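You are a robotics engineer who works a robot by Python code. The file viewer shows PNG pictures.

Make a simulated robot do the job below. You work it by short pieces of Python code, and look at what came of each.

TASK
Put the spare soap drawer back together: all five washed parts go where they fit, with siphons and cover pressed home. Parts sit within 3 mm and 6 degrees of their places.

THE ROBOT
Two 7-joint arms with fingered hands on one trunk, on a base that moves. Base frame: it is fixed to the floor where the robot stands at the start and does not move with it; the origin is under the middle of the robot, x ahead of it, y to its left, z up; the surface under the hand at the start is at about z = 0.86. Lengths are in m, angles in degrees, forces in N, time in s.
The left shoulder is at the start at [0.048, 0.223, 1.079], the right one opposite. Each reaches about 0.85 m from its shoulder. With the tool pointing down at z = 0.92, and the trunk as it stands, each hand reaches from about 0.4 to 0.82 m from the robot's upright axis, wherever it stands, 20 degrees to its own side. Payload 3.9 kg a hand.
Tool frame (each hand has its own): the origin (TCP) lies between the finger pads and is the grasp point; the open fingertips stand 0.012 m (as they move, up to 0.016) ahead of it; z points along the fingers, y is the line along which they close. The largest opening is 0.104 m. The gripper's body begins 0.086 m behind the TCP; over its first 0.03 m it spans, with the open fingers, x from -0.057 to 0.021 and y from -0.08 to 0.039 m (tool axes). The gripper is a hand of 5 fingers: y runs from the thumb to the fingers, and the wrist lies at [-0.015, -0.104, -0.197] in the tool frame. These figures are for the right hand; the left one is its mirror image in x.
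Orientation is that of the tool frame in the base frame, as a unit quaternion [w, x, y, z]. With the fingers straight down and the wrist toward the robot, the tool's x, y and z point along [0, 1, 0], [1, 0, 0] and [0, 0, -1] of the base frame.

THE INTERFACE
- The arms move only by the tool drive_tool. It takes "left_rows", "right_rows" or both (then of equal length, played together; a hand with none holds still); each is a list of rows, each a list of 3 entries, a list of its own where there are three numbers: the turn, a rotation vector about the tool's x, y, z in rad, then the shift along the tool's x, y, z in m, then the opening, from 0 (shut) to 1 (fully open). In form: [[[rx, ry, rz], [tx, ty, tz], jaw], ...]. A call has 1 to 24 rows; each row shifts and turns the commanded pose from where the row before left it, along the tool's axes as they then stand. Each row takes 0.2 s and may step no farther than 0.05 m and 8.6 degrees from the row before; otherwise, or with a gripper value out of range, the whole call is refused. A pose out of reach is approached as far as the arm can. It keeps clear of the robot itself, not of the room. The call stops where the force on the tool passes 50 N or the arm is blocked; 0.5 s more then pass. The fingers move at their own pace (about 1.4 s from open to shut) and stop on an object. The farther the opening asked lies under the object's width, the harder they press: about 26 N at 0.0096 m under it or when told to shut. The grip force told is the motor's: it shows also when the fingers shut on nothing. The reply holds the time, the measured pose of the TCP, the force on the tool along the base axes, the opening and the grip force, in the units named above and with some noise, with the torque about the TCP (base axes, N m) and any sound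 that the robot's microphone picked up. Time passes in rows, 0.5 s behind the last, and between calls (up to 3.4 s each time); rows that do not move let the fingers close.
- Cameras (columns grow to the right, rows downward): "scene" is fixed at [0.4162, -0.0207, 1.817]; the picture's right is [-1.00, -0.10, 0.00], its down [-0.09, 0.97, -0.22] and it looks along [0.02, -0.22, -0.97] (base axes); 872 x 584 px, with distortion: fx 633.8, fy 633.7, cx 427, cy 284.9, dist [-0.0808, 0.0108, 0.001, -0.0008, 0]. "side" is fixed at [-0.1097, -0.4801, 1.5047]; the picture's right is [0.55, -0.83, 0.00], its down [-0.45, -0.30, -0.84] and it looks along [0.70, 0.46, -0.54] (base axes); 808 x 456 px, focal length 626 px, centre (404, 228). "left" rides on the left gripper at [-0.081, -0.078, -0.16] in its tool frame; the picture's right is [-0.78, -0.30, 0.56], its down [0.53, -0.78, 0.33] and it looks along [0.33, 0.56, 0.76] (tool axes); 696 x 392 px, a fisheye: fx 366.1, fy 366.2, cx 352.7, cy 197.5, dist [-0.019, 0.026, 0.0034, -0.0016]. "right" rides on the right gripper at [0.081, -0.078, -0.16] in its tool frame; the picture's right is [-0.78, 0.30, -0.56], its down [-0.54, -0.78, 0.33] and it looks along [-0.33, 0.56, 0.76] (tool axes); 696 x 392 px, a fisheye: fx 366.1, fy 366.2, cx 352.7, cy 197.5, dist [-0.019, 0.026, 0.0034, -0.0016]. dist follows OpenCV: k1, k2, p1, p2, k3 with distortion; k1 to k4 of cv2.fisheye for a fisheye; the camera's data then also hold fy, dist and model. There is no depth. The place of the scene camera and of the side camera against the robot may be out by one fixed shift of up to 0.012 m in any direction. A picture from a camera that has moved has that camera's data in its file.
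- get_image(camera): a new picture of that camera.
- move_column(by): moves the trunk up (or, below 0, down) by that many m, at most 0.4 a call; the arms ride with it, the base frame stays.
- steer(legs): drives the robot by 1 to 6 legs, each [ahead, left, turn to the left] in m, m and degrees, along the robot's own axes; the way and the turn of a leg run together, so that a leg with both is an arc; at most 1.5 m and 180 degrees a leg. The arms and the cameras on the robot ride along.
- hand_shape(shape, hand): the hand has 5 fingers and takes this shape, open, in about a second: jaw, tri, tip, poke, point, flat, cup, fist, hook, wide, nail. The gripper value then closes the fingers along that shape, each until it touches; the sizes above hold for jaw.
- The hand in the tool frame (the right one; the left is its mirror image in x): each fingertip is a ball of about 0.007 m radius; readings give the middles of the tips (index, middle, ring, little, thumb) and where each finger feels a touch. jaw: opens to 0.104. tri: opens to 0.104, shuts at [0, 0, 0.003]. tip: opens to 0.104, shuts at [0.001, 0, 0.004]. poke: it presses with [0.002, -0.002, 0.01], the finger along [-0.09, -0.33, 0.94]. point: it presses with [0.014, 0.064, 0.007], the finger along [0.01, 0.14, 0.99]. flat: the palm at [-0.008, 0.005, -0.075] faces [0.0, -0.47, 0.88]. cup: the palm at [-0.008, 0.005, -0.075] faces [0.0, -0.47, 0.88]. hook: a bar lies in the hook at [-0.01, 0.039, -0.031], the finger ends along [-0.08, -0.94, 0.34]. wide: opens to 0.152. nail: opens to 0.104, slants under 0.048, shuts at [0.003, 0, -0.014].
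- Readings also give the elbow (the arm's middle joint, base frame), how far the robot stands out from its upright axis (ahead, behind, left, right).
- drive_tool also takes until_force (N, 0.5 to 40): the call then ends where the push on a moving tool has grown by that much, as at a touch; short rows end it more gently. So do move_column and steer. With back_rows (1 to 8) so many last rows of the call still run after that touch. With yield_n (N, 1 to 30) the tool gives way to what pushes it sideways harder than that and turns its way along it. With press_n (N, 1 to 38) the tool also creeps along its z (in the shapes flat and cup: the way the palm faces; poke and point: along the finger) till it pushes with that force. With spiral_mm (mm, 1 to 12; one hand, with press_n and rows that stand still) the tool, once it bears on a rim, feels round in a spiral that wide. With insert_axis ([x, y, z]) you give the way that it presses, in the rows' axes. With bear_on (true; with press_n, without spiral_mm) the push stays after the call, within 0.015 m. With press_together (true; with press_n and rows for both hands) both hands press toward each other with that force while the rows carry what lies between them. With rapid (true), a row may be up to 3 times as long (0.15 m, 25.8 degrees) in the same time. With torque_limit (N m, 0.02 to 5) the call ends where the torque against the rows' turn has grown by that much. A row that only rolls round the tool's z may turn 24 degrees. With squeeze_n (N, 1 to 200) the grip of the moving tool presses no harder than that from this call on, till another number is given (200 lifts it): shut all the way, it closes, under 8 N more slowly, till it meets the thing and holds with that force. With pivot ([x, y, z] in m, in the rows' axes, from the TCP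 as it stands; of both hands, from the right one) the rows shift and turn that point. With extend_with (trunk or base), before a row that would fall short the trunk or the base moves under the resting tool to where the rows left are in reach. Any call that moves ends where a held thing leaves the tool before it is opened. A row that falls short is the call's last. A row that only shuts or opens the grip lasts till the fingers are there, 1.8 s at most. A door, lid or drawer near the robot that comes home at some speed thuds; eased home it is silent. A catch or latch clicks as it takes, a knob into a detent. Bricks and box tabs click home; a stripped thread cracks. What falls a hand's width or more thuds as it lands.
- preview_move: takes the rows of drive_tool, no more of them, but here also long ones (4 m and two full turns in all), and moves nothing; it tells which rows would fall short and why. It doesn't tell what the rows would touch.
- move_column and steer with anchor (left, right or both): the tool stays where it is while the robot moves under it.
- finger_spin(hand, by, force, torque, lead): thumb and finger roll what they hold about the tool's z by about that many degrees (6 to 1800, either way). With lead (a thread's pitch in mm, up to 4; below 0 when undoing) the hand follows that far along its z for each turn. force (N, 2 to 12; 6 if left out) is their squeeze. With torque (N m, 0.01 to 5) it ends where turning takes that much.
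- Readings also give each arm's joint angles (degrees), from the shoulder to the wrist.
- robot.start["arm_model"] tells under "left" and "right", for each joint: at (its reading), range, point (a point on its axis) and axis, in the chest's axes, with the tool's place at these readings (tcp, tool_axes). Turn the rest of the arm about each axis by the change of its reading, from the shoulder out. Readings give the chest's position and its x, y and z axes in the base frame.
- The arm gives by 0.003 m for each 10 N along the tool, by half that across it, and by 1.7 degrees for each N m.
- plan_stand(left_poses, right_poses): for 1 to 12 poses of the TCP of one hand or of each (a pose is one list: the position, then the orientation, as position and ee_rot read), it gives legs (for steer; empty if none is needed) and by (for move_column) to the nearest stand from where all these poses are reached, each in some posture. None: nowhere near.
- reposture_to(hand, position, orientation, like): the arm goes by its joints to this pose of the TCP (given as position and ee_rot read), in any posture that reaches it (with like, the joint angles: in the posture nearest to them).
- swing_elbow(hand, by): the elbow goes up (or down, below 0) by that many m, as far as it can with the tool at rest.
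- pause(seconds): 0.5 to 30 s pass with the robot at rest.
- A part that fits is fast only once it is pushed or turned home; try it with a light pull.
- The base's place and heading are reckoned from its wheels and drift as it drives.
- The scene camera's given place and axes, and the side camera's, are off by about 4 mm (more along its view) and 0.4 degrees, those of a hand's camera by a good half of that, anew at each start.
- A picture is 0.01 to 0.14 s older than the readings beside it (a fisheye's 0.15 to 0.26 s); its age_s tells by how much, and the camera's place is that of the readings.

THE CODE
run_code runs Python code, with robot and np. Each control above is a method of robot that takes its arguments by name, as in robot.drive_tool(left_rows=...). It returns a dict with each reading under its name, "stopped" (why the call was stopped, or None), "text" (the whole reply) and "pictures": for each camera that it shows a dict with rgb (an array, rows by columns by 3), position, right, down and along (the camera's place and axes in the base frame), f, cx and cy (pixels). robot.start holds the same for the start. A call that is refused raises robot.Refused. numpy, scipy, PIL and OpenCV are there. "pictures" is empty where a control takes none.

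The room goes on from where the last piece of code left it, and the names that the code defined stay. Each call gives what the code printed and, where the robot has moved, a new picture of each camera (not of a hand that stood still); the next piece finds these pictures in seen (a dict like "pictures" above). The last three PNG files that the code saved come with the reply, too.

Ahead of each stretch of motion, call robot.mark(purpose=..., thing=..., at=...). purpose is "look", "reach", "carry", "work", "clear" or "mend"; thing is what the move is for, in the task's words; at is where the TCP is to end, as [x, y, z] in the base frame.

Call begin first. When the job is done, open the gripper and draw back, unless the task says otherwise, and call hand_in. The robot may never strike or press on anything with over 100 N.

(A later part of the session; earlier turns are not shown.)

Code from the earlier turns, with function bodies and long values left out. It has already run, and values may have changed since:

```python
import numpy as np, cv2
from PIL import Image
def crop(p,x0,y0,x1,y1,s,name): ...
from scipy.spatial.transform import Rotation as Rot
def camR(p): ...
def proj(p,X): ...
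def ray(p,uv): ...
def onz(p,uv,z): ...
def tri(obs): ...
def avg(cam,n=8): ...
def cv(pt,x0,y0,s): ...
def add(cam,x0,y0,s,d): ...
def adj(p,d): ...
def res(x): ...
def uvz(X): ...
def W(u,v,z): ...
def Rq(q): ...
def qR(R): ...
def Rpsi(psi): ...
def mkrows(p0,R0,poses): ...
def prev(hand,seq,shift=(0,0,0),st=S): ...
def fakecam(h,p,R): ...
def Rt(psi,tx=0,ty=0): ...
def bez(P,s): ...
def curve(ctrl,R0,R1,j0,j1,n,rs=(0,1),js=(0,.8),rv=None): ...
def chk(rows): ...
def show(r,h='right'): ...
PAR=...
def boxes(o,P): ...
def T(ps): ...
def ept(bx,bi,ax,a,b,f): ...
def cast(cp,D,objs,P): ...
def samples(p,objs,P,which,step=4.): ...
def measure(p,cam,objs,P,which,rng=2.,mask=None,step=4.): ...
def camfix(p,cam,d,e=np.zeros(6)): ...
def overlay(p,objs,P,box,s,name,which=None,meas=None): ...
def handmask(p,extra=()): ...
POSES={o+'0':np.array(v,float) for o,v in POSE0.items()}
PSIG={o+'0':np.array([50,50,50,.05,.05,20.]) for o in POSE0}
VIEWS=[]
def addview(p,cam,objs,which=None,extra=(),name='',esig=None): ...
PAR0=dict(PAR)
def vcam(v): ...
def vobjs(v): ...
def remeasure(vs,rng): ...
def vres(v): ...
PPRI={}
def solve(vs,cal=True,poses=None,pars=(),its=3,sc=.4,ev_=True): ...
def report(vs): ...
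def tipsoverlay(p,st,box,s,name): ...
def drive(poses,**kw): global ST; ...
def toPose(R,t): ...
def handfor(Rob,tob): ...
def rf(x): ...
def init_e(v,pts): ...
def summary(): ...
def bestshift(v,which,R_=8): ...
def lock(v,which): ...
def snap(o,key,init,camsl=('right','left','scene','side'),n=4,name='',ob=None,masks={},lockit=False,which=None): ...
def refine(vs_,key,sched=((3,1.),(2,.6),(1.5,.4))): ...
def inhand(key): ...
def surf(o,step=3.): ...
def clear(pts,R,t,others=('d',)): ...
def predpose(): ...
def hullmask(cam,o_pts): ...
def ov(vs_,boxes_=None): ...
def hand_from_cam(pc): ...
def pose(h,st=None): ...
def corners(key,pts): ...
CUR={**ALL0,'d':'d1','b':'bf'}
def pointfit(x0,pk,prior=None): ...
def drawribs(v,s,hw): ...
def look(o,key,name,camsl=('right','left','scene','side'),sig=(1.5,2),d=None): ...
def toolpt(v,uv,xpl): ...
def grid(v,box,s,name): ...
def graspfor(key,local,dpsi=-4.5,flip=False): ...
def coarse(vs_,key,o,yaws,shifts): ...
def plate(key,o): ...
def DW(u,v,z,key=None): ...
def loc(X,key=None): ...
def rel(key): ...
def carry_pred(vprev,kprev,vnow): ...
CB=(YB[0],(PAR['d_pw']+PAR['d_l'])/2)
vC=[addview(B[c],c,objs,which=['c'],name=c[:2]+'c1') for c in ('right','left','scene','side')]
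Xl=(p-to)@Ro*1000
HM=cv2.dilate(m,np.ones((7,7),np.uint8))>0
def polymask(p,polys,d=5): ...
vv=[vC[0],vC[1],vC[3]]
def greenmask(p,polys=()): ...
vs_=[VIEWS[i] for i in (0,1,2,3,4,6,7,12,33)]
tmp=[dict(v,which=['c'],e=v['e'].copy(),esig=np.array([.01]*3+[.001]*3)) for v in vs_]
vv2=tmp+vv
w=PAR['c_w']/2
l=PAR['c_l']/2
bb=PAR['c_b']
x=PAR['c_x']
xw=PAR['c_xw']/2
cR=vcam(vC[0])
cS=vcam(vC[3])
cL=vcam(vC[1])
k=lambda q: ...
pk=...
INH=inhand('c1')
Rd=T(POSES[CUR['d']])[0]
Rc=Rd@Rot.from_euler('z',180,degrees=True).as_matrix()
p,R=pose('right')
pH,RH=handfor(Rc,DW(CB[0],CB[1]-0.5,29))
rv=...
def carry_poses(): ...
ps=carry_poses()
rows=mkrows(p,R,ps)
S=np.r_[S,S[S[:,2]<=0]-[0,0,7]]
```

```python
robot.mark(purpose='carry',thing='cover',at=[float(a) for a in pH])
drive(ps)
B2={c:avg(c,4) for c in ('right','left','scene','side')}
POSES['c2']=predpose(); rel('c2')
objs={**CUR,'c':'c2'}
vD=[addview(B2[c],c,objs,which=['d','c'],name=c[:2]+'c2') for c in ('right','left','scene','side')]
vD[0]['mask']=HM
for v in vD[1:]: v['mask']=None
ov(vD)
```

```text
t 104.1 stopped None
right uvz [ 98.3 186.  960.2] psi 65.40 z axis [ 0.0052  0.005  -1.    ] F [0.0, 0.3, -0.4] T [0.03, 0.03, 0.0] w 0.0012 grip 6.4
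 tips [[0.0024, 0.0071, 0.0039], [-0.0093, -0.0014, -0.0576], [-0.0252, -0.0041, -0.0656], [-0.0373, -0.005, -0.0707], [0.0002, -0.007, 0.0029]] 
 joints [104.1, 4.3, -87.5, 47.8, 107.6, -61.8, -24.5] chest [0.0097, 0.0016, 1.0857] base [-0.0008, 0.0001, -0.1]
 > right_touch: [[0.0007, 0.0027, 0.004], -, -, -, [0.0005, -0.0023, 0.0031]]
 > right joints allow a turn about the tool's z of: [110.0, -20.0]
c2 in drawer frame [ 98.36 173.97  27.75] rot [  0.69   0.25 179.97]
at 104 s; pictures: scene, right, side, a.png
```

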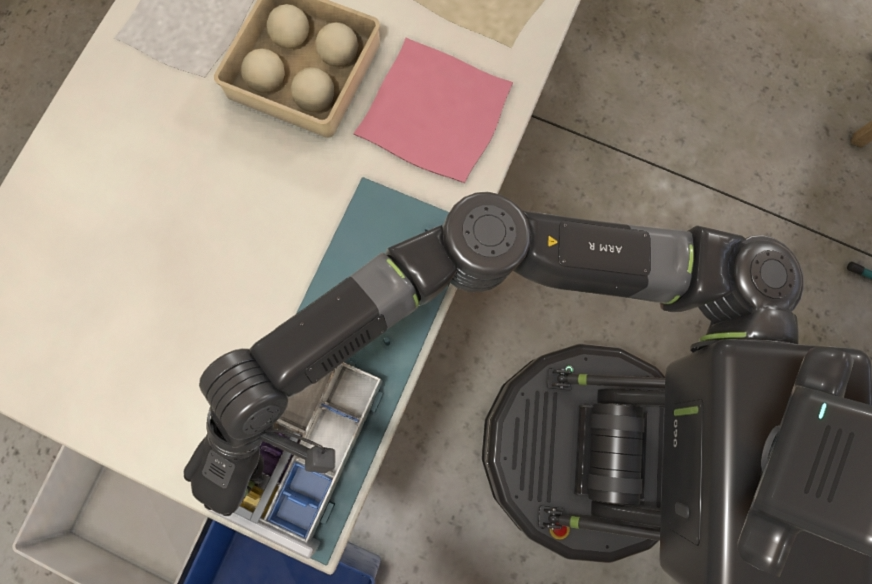

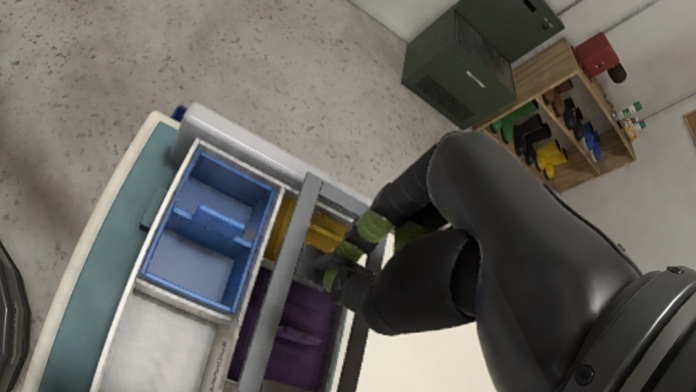

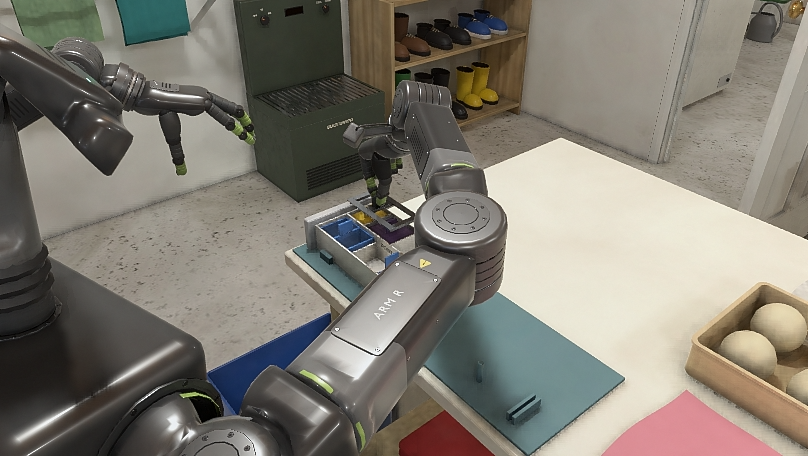

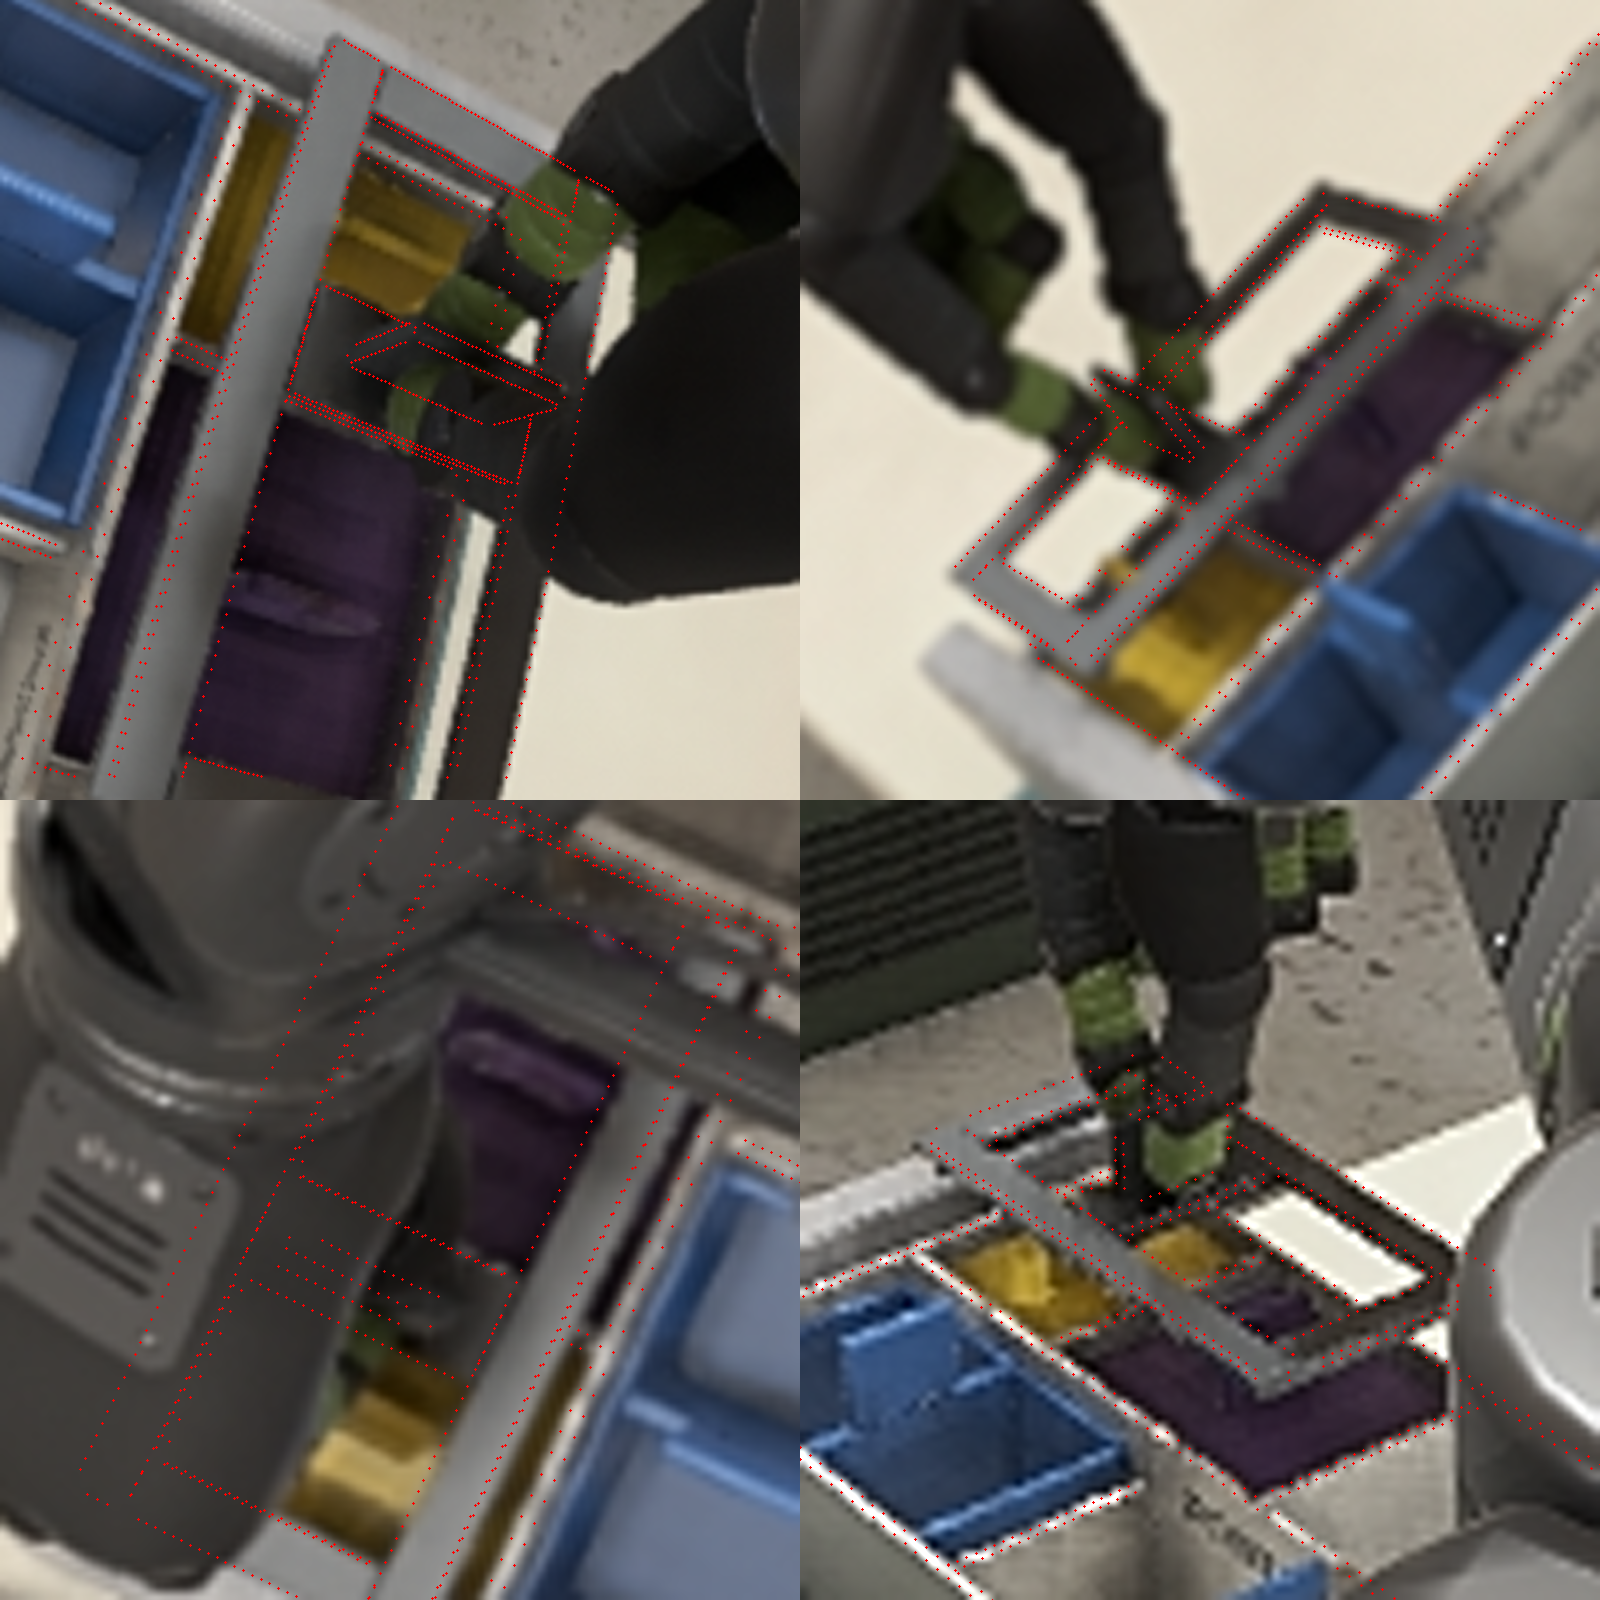

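```python
def enh(p,x0,y0,x1,y1,s,name,g=.6):
    c=np.ascontiguousarray(p['rgb'][y0:y1,x0:x1]); c=cv2.resize(c,None,fx=s,fy=s,interpolation=cv2.INTER_CUBIC).astype(float)/255
    Image.fromarray((np.clip(c,0,1)**g*255).astype(np.uint8)).save(name)
for v in vD: print(v['cam'],proj(vcam(v),T(POSES['c2'])[1])[0])
enh(B2['left'],410,75,520,185,11,'a.png'); enh(B2['side'],340,185,425,245,14,'b.png'); enh(B2['right'],215,160,395,392,6,'c.png')
```

```text
right [327.6442 293.2195]
left [428.9177 129.7645]
scene [255.5351 467.7007]
side [383.3098 207.2201]
at 104 s; pictures: a.png, b.png, c.png
```

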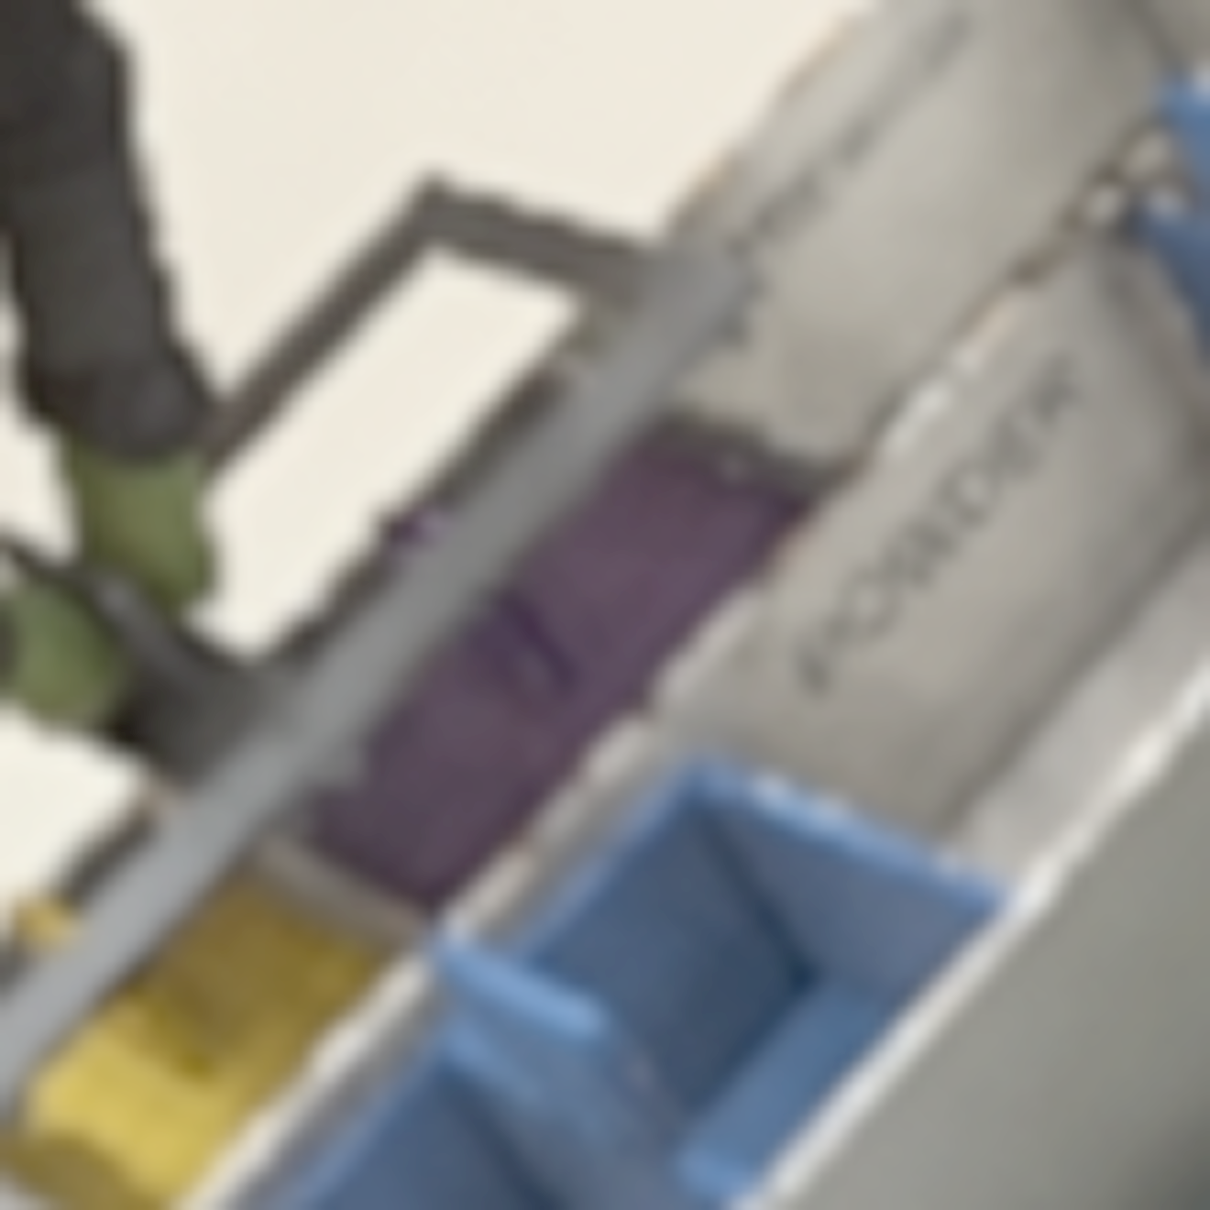

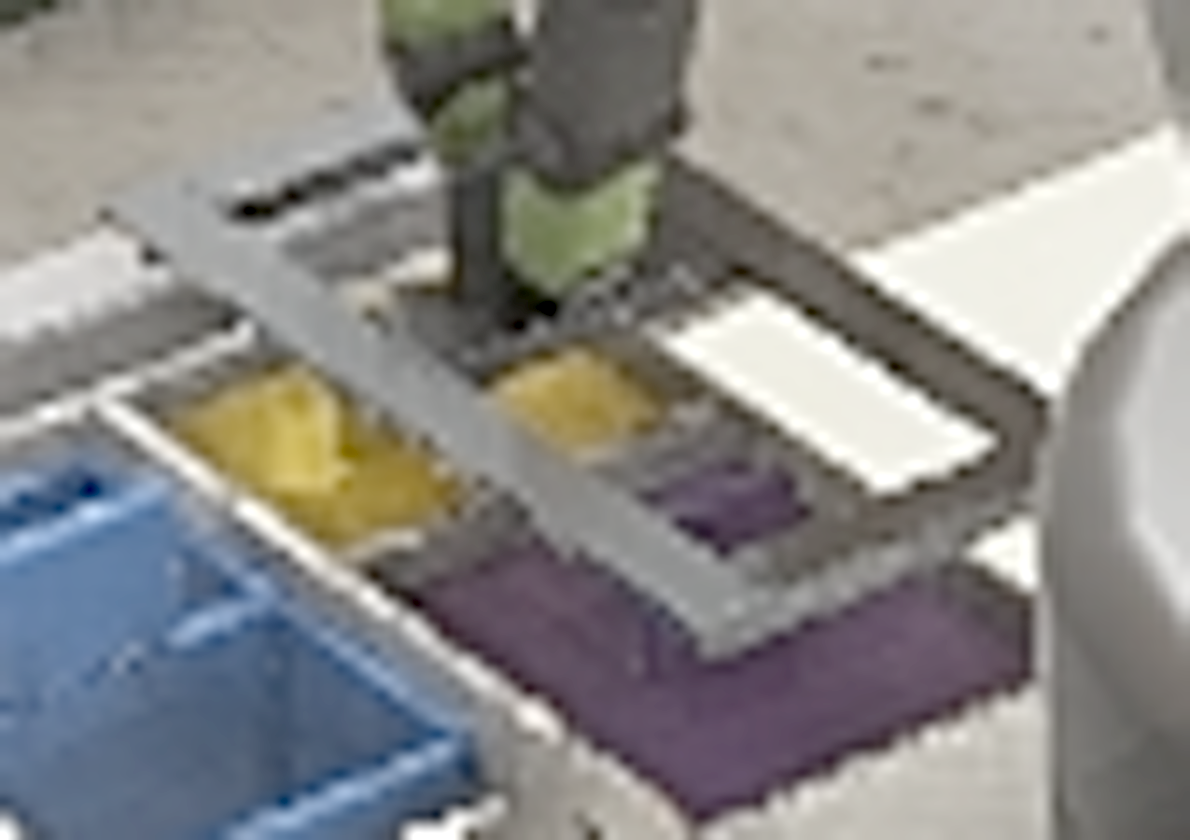

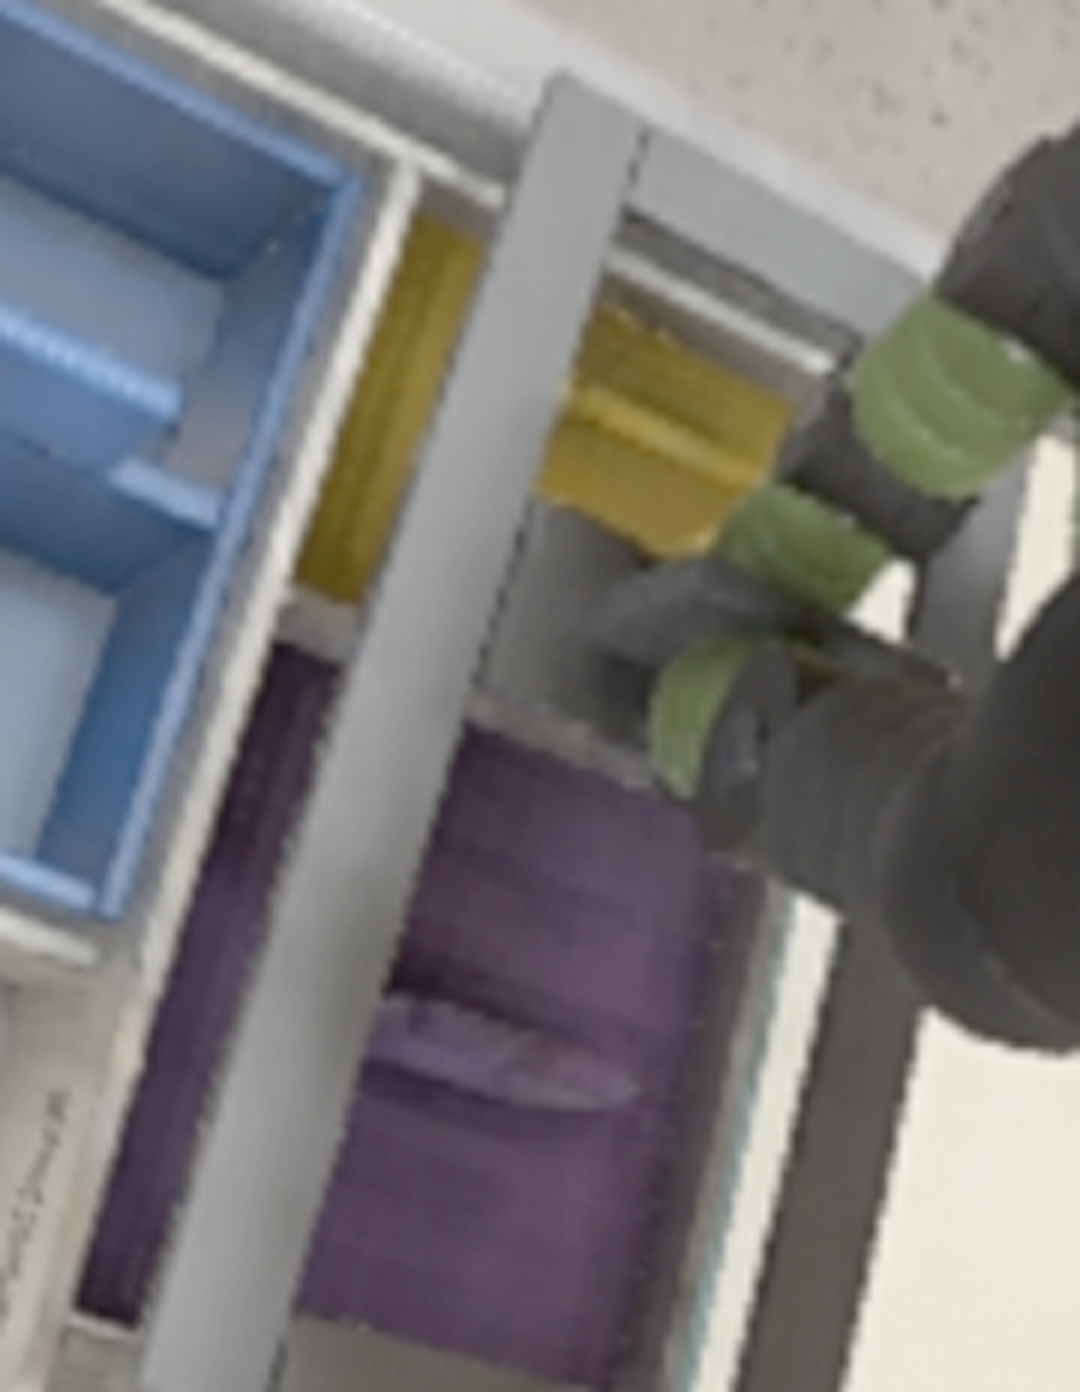

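```python
_cast0=cast; _boxes0=boxes
def cast(cp,D,objs,P):
    best,fid=_cast0(cp,D,objs,P)
    if 'c' in objs:
        k=list(objs).index('c')+1; fid=np.where(fid//10**7==k,k*10**7,fid)
    return best,fid
def boxes(o,P):
    b,use=_boxes0(o,P)
    if o=='c':
        w=P['c_w']/2-P['c_li']; l=P['c_l']/2-P['c_le']; x=P['c_x']; z0=-P['c_ld']; z1=-P['c_t']; n=P['c_n']
        e=[(-w,w,-l,-l+2,z0,z1),(-w,w,l-2,l,z0,z1),(-w,w,x-n-2,x-n,z0,z1),(-w,w,x+n,x+n+2,z0,z1)]
        b=np.r_[b,np.array(e)]; use=[1]*5+[0]+[1]*4
    return b,use
PAR.update(c_t=3.,c_li=2.2,c_le=2.2,c_ld=8.,c_n=2.5); PAR0.update({k:PAR[k] for k in ('c_t','c_li','c_le','c_ld','c_n')})
def omask(v,polys):
    c=proj(vcam(v),T(POSES[v['objs']['c']])[1])[0]; return polymask(v['p'],polys,3)
# masks (hand / arm) in picture coordinates
def frm(x0,y0,s,pts): return [cv(q,x0,y0,s) for q in pts]
vD[1]['mask']=polymask(B2['left'],[frm(358,59,800/140,[(0,0),(300,0),(410,310),(410,410),(400,490),(330,490),(250,450),(0,290)])],3)
vD[2]['mask']=polymask(B2['scene'],[frm(205,417,8,[(-300,-600),(1100,-600),(1100,420),(700,300),(450,195),(440,380),(350,500),(300,690),(230,800),(-300,800)])],3)
vD[3]['mask']=polymask(B2['side'],[frm(340,185,14,[(380,-400),(720,-400),(690,170),(660,260),(560,330),(450,300),(430,170)]),frm(340,185,14,[(1040,400),(1200,200),(3000,200),(3000,3000),(-400,3000),(-400,2000),(760,1100),(1040,1000)])],3)
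vD[0]['esig']=np.array([1.5,1.5,1.5,.08,.08,.08]); vD[0]['e'][:]=0
lock(vD[0],['d'])
PSIG['c2']=np.array([2,2,2,2,2,2.]); PPRI.pop('c2',None)
refine(vD,'c2',((2.5,.8),(2,.5),(1.5,.4))); rel('c2')
ov(vD)
```

```text
ric2 shift 2 -1
ric2 427 mad 0.23 [-1.11 -0.4  -0.4  -0.    0.04 -0.16]
lec2 305 mad 0.32 [ 0.07 -0.42 -0.03 -0.04  0.03 -0.03]
scc2 162 mad 0.08 [-0. -0. -0. -0.  0. -0.]
sic2 173 mad 0.12 [-0. -0. -0. -0.  0.  0.]
c2 [ 97.75 173.09 946.65   0.56   1.91 178.08] sd [0.13 0.16 0.22 0.4  0.36 0.14]
c2 in drawer frame [ 96.15 173.01  28.9 ] rot [  0.53   1.9  178.47]
at 104 s; pictures: a.png
```

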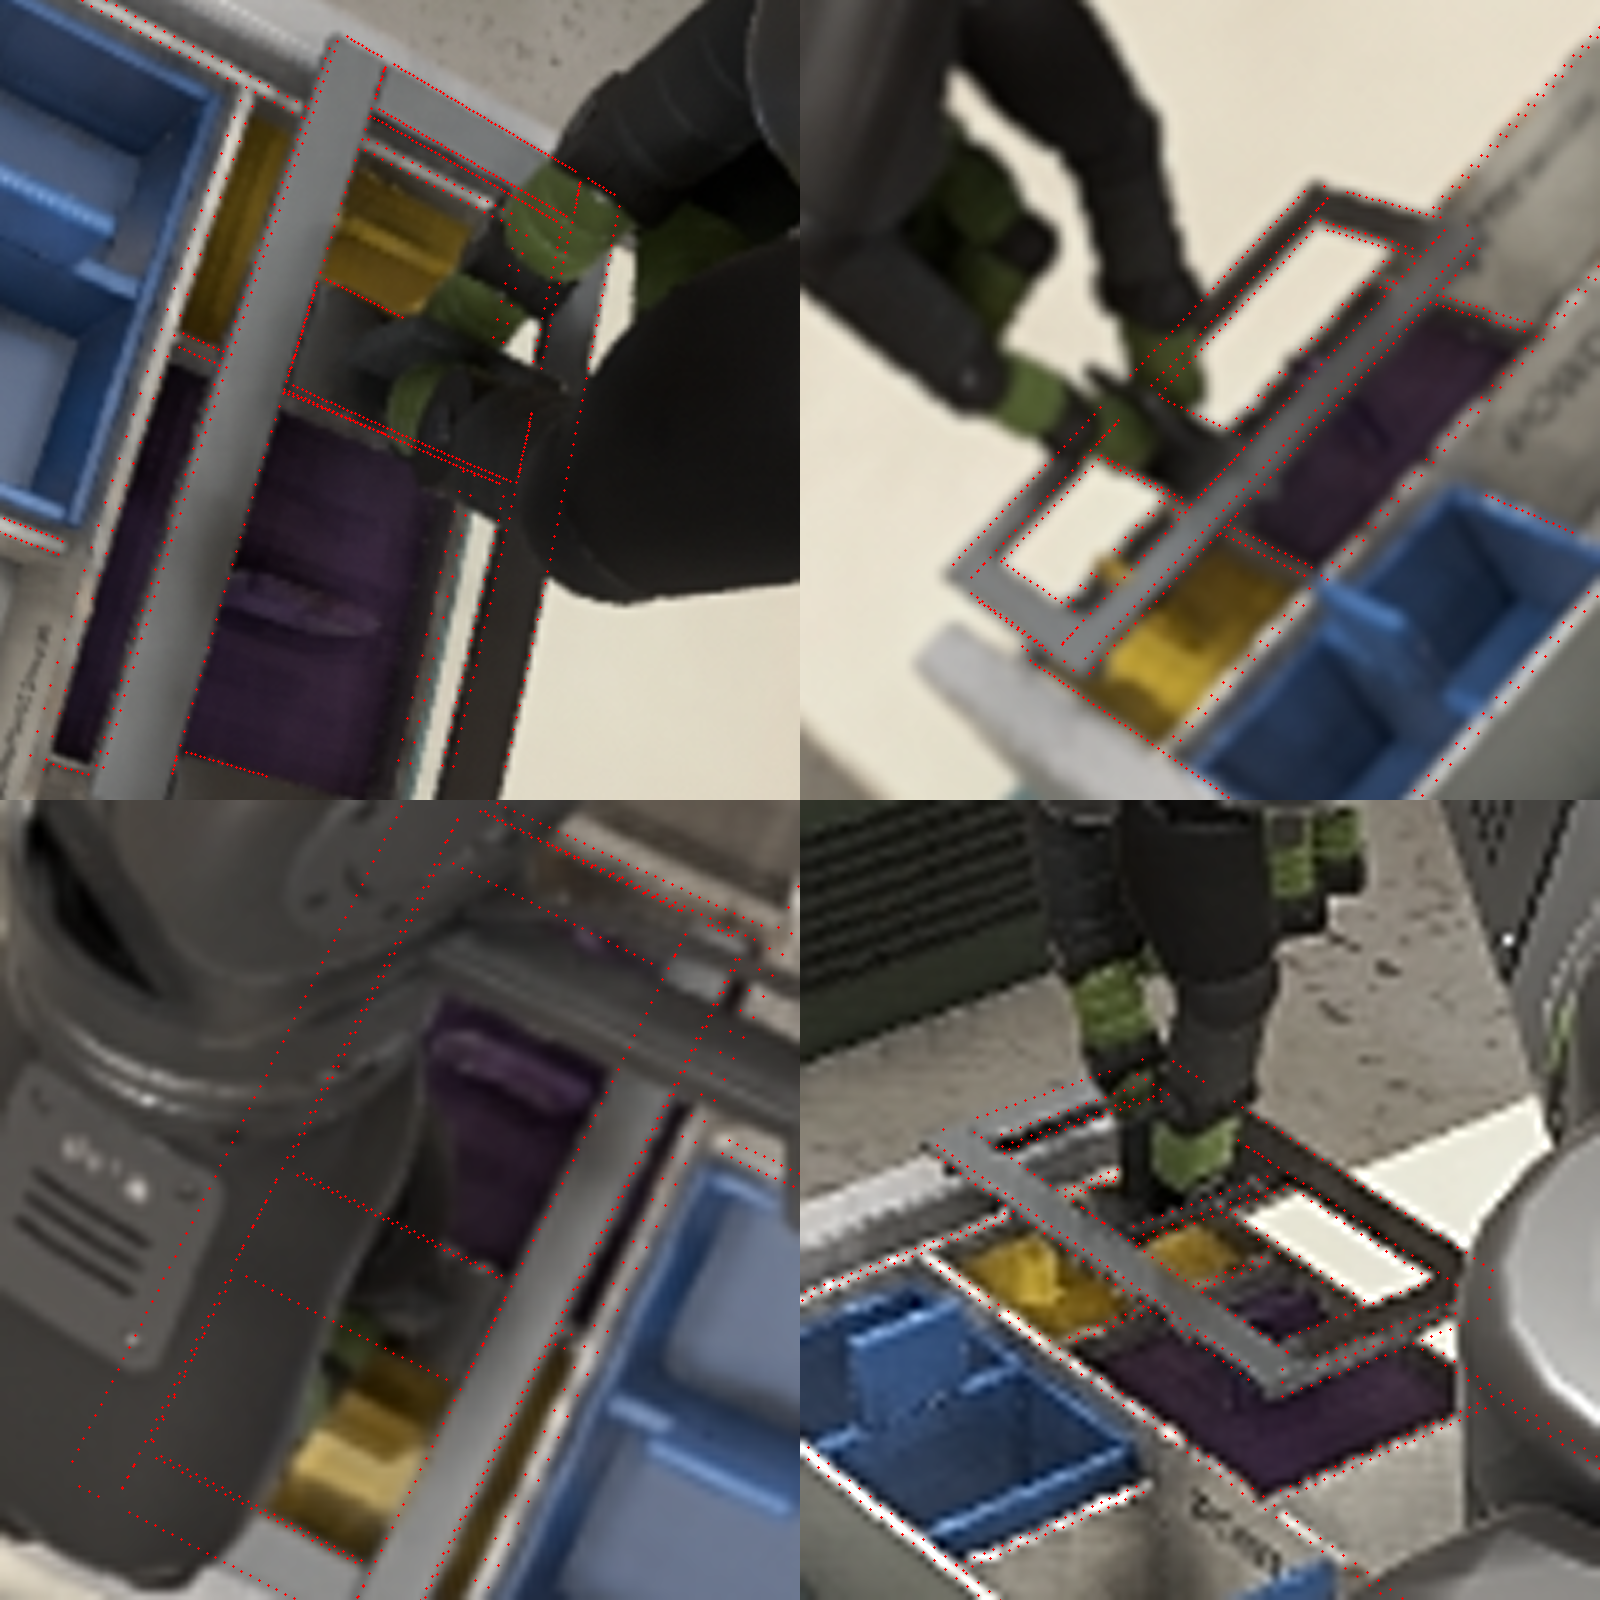

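```python
prs=('c_w','c_l','c_b','c_xw','c_x','c_t','c_li','c_le','c_ld','c_n')
for k_ in prs: PAR0[k_]=PAR[k_]
vv3=vD+tmp+vv
for rng,sc in ((3,.8),(2,.6),(1.5,.4),(1.5,.4)):
    remeasure(vv3,rng); sd=solve(vv3,cal=False,poses=['c0','c1','c2'],pars=prs,sc=sc)
    print({k:round(float(PAR[k]),2) for k in prs}); rel('c2')
report(vv3); print(POSES['c0'],POSES['c1'])
overlay(vcam(vD[0]),vobjs(vD[0]),PAR,(215,160,395,392),6,'a.png',which=['d','c'],meas={'c':vD[0]['m']['c']})
overlay(vcam(vD[1]),vobjs(vD[1]),PAR,(375,80,485,190),10,'b.png',which=['d','c'],meas={'c':vD[1]['m']['c']})
overlay(vcam(vD[3]),vobjs(vD[3]),PAR,(340,185,425,245),14,'c.png',which=['d','c'],meas={'c':vD[3]['m']['c']})
```

```text
{'c_w': 62.19, 'c_l': 126.03, 'c_b': 9.42, 'c_xw': 18.15, 'c_x': -12.04, 'c_t': 2.75, 'c_li': 2.19, 'c_le': 2.86, 'c_ld': 7.47, 'c_n': 3.58}
c2 in drawer frame [ 96.07 173.1   28.63] rot [  0.33   1.59 178.55]
{'c_w': 62.22, 'c_l': 126.02, 'c_b': 9.44, 'c_xw': 18.23, 'c_x': -12.07, 'c_t': 2.66, 'c_li': 2.2, 'c_le': 2.9, 'c_ld': 7.52, 'c_n': 3.48}
c2 in drawer frame [ 96.04 173.04  28.76] rot [  0.35   1.56 178.57]
{'c_w': 62.23, 'c_l': 126.01, 'c_b': 9.46, 'c_xw': 18.34, 'c_x': -12.09, 'c_t': 2.51, 'c_li': 2.21, 'c_le': 3.29, 'c_ld': 8.02, 'c_n': 3.12}
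c2 in drawer frame [ 95.97 172.98  28.94] rot [  0.23   1.63 178.56]
{'c_w': 62.25, 'c_l': 126.0, 'c_b': 9.47, 'c_xw': 18.39, 'c_x': -12.12, 'c_t': 2.38, 'c_li': 2.2, 'c_le': 2.91, 'c_ld': 7.58, 'c_n': 3.62}
c2 in drawer frame [ 95.95 172.96  28.96] rot [  0.14   1.64 178.58]
ric2 434 mad 0.31 [-1.07 -0.43 -0.48  0.01  0.05 -0.17]
lec2 351 mad 0.22 [ 0.12 -0.43 -0.01 -0.05  0.02 -0.02]
scc2 161 mad 0.08 [-0. -0. -0. -0.  0. -0.]
sic2 172 mad 0.12 [-0. -0. -0. -0.  0.  0.]
sc0 104 mad 0.37 [-0.  0. -0.  0.  0.  0.]
sc1 102 mad 0.35 [-0.  0. -0.  0.  0.  0.]
si0 94 mad 0.31 [-0.  0.  0.  0. -0.  0.]
l0 124 mad 0.50 [-0. -0. -0. -0.  0. -0.]
r0 87 mad 0.79 [-0.  0. -0.  0.  0.  0.]
r1 214 mad 0.40 [-0. -0. -0. -0.  0. -0.]
r2 213 mad 0.45 [ 0.01 -0.    0.   -0.   -0.   -0.  ]
sc4 104 mad 0.34 [-0.  0. -0.  0.  0.  0.]
sc10 104 mad 0.35 [-0.  0. -0.  0.  0.  0.]
ric1 124 mad 0.82 [-0.72  0.72 -1.54  0.01 -0.01 -0.  ]
lec1 42 mad 0.25 [ 0.13 -0.09  0.24 -0.05 -0.03  0.02]
sic1 21 mad 0.11 [ 0. -0. -0. -0.  0. -0.]
[  93.6701 -106.2982  877.0458    0.0082    0.0075   -0.0681] [  92.7313 -107.1153  921.0838    0.7979    0.5756    1.2027]
at 104 s; pictures: a.png, b.png, c.png
```

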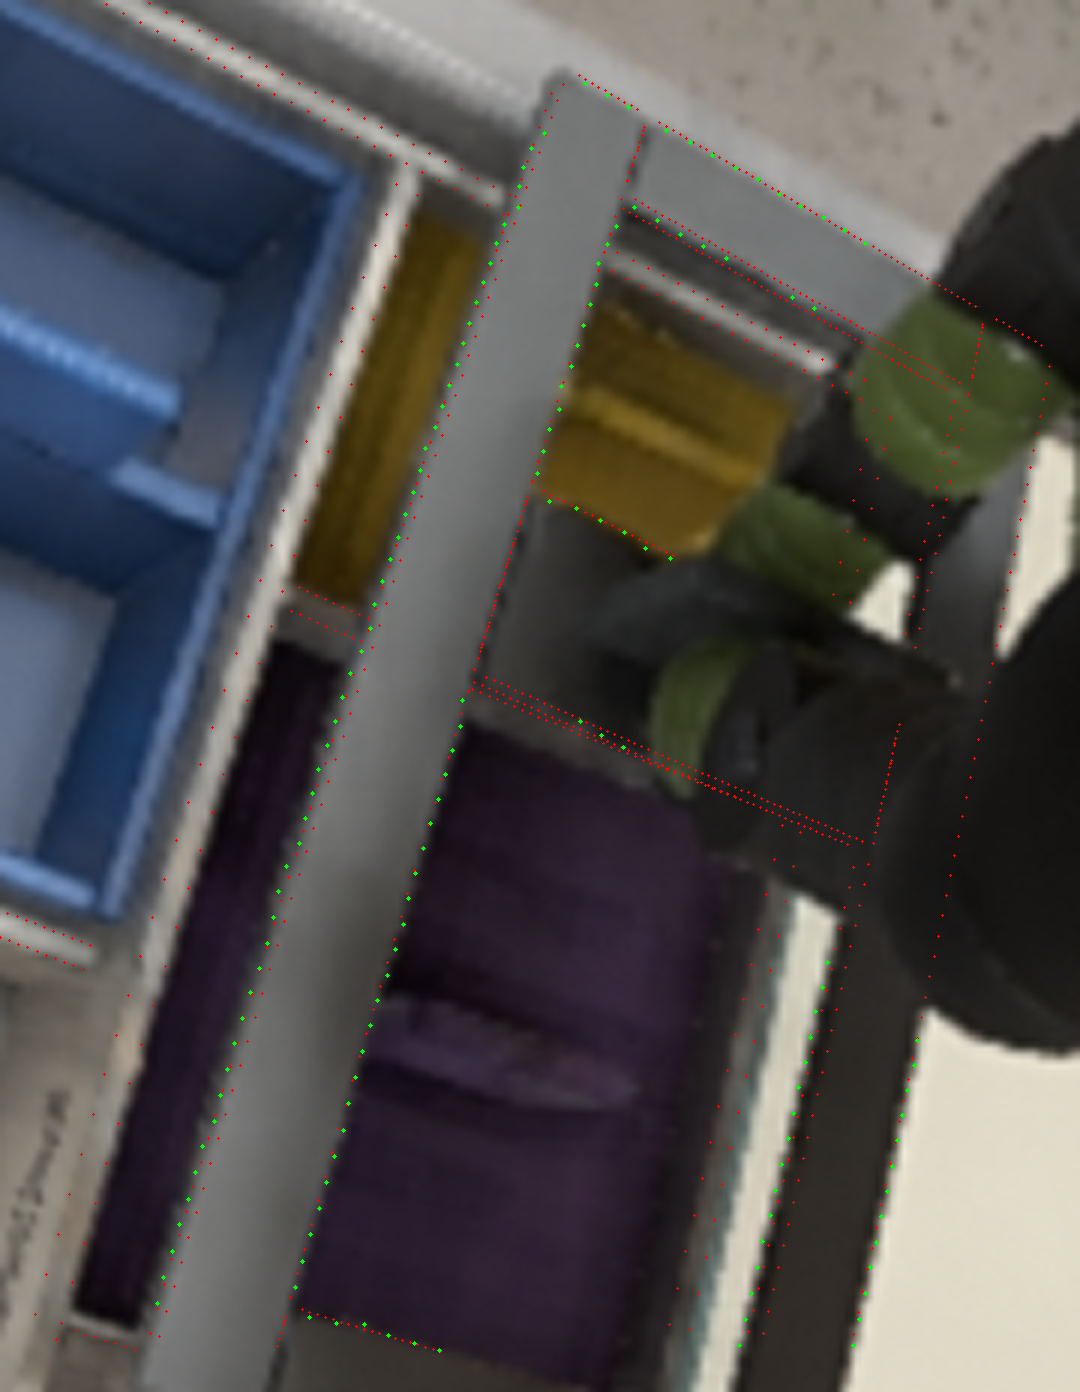

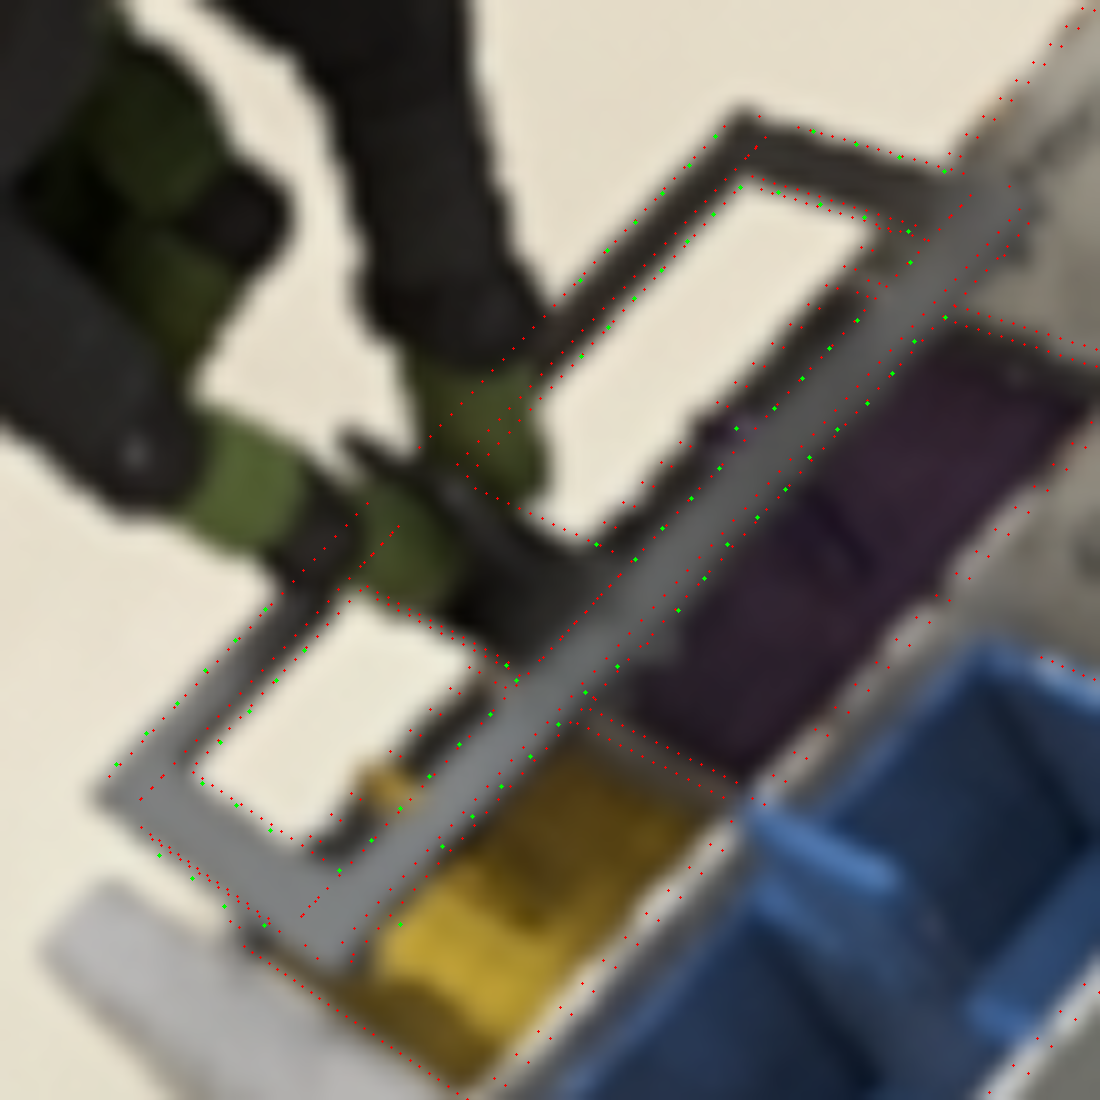

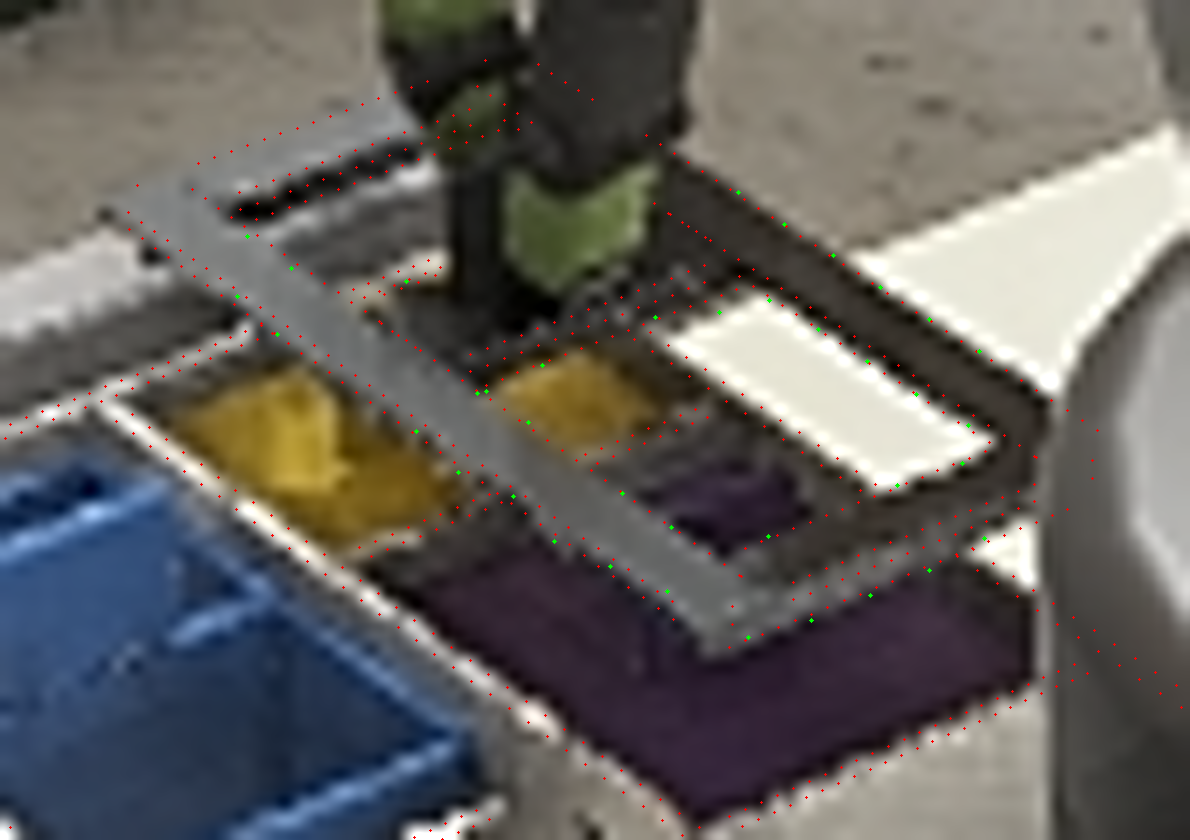

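```python
INH=inhand('c2'); p,R=pose('right')
p1,R1=handfor(Rc,DW(CB[0],CB[1]-.2,10.8)); pm,_=handfor(Rc,DW(CB[0],CB[1]-.3,23))
ps=curve([p,pm,p1],R,R1,0,0,6,rs=(0,.6))
print(uvz(p),uvz(p1))
robot.mark(purpose='carry',thing='cover',at=[float(a) for a in p1])
drive(ps,until_force=3)
def clook(key,prevv,prevk):
    Bx={c:avg(c,4) for c in ('right','left','scene','side')}
    POSES[key]=predpose(); rel(key); objs={**CUR,'c':key}
    vs=[addview(Bx[c],c,objs,which=['d','c'],name=c[:2]+key) for c in Bx]
    vs[0]['mask']=HM; vs[0]['esig']=np.array([1.5,1.5,1.5,.08,.08,.08])
    X0=T(POSES[prevk])[1]; X1=T(POSES[key])[1]
    for v,v0 in zip(vs[1:],prevv[1:]):
        d=proj(vcam(v),X1+[0,0,.03])[0]-proj(vcam(v0),X0+[0,0,.03])[0]
        v['mask']=cv2.warpAffine(v0['mask'].astype(np.uint8),np.array([[1,0,d[0]],[0,1,d[1]]]),v0['mask'].shape[::-1],flags=cv2.INTER_NEAREST)>0
    lock(vs[0],['d'])
    POSES[key]=carry_pred(prevv[0],prevk,vs[0]); rel(key)
    PSIG[key]=np.array([1.5,1.5,1.5,1.5,1.5,1.5]); PPRI.pop(key,None)
    refine(vs,key,((2.5,.8),(2,.5),(1.5,.4))); rel(key); ov(vs); return vs
vE=clook('c3',vD,'c2')
```

```text
[[100.1 186.1 959.4]] [[ 98.2 186.4 941.5]]
t 105.9 stopped None
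right uvz [ 95.9 186.6 940.9] psi 66.82 z axis [ 0.0107  0.0223 -0.9997] F [-0.1, -0.1, -0.1] T [0.0, 0.02, 0.01] w 0.0012 grip 6.0
 tips [[0.0024, 0.0071, 0.0039], [-0.0093, -0.0014, -0.0576], [-0.0252, -0.0041, -0.0656], [-0.0373, -0.005, -0.0707], [0.0002, -0.007, 0.0029]] 
 joints [101.8, 5.2, -87.0, 49.4, 107.0, -60.0, -26.0] chest [0.0096, 0.0017, 1.0857] base [-0.0008, 0.0001, -0.1]
 > right_touch: [[0.0008, 0.0016, 0.0045], -, -, -, [0.0006, -0.0019, 0.0032]]
 > right joints allow a turn about the tool's z of: [110.0, -20.0]
c3 in drawer frame [ 92.78 173.32  10.23] rot [  -0.11   -0.53 -179.99]
ric3 shift -1 0
c3 in drawer frame [ 94.09 174.48  11.13] rot [  -0.03   -0.51 -179.82]
ric3 365 mad 0.24 [ 0.33 -0.    0.43  0.01  0.02  0.02]
lec3 295 mad 0.24 [ 0.02 -0.36  0.16 -0.04 -0.   -0.04]
scc3 145 mad 0.10 [-0.  0. -0.  0.  0.  0.]
sic3 150 mad 0.17 [ 0. -0.  0.  0. -0. -0.]
c3 [ 95.43 174.6  929.46  -0.11  -0.56 180.07] sd [0.14 0.17 0.23 0.45 0.41 0.15]
c3 in drawer frame [ 93.83 174.51  11.7 ] rot [   0.14    0.58 -179.53]
at 106 s; pictures: scene, right, side, a.png
```

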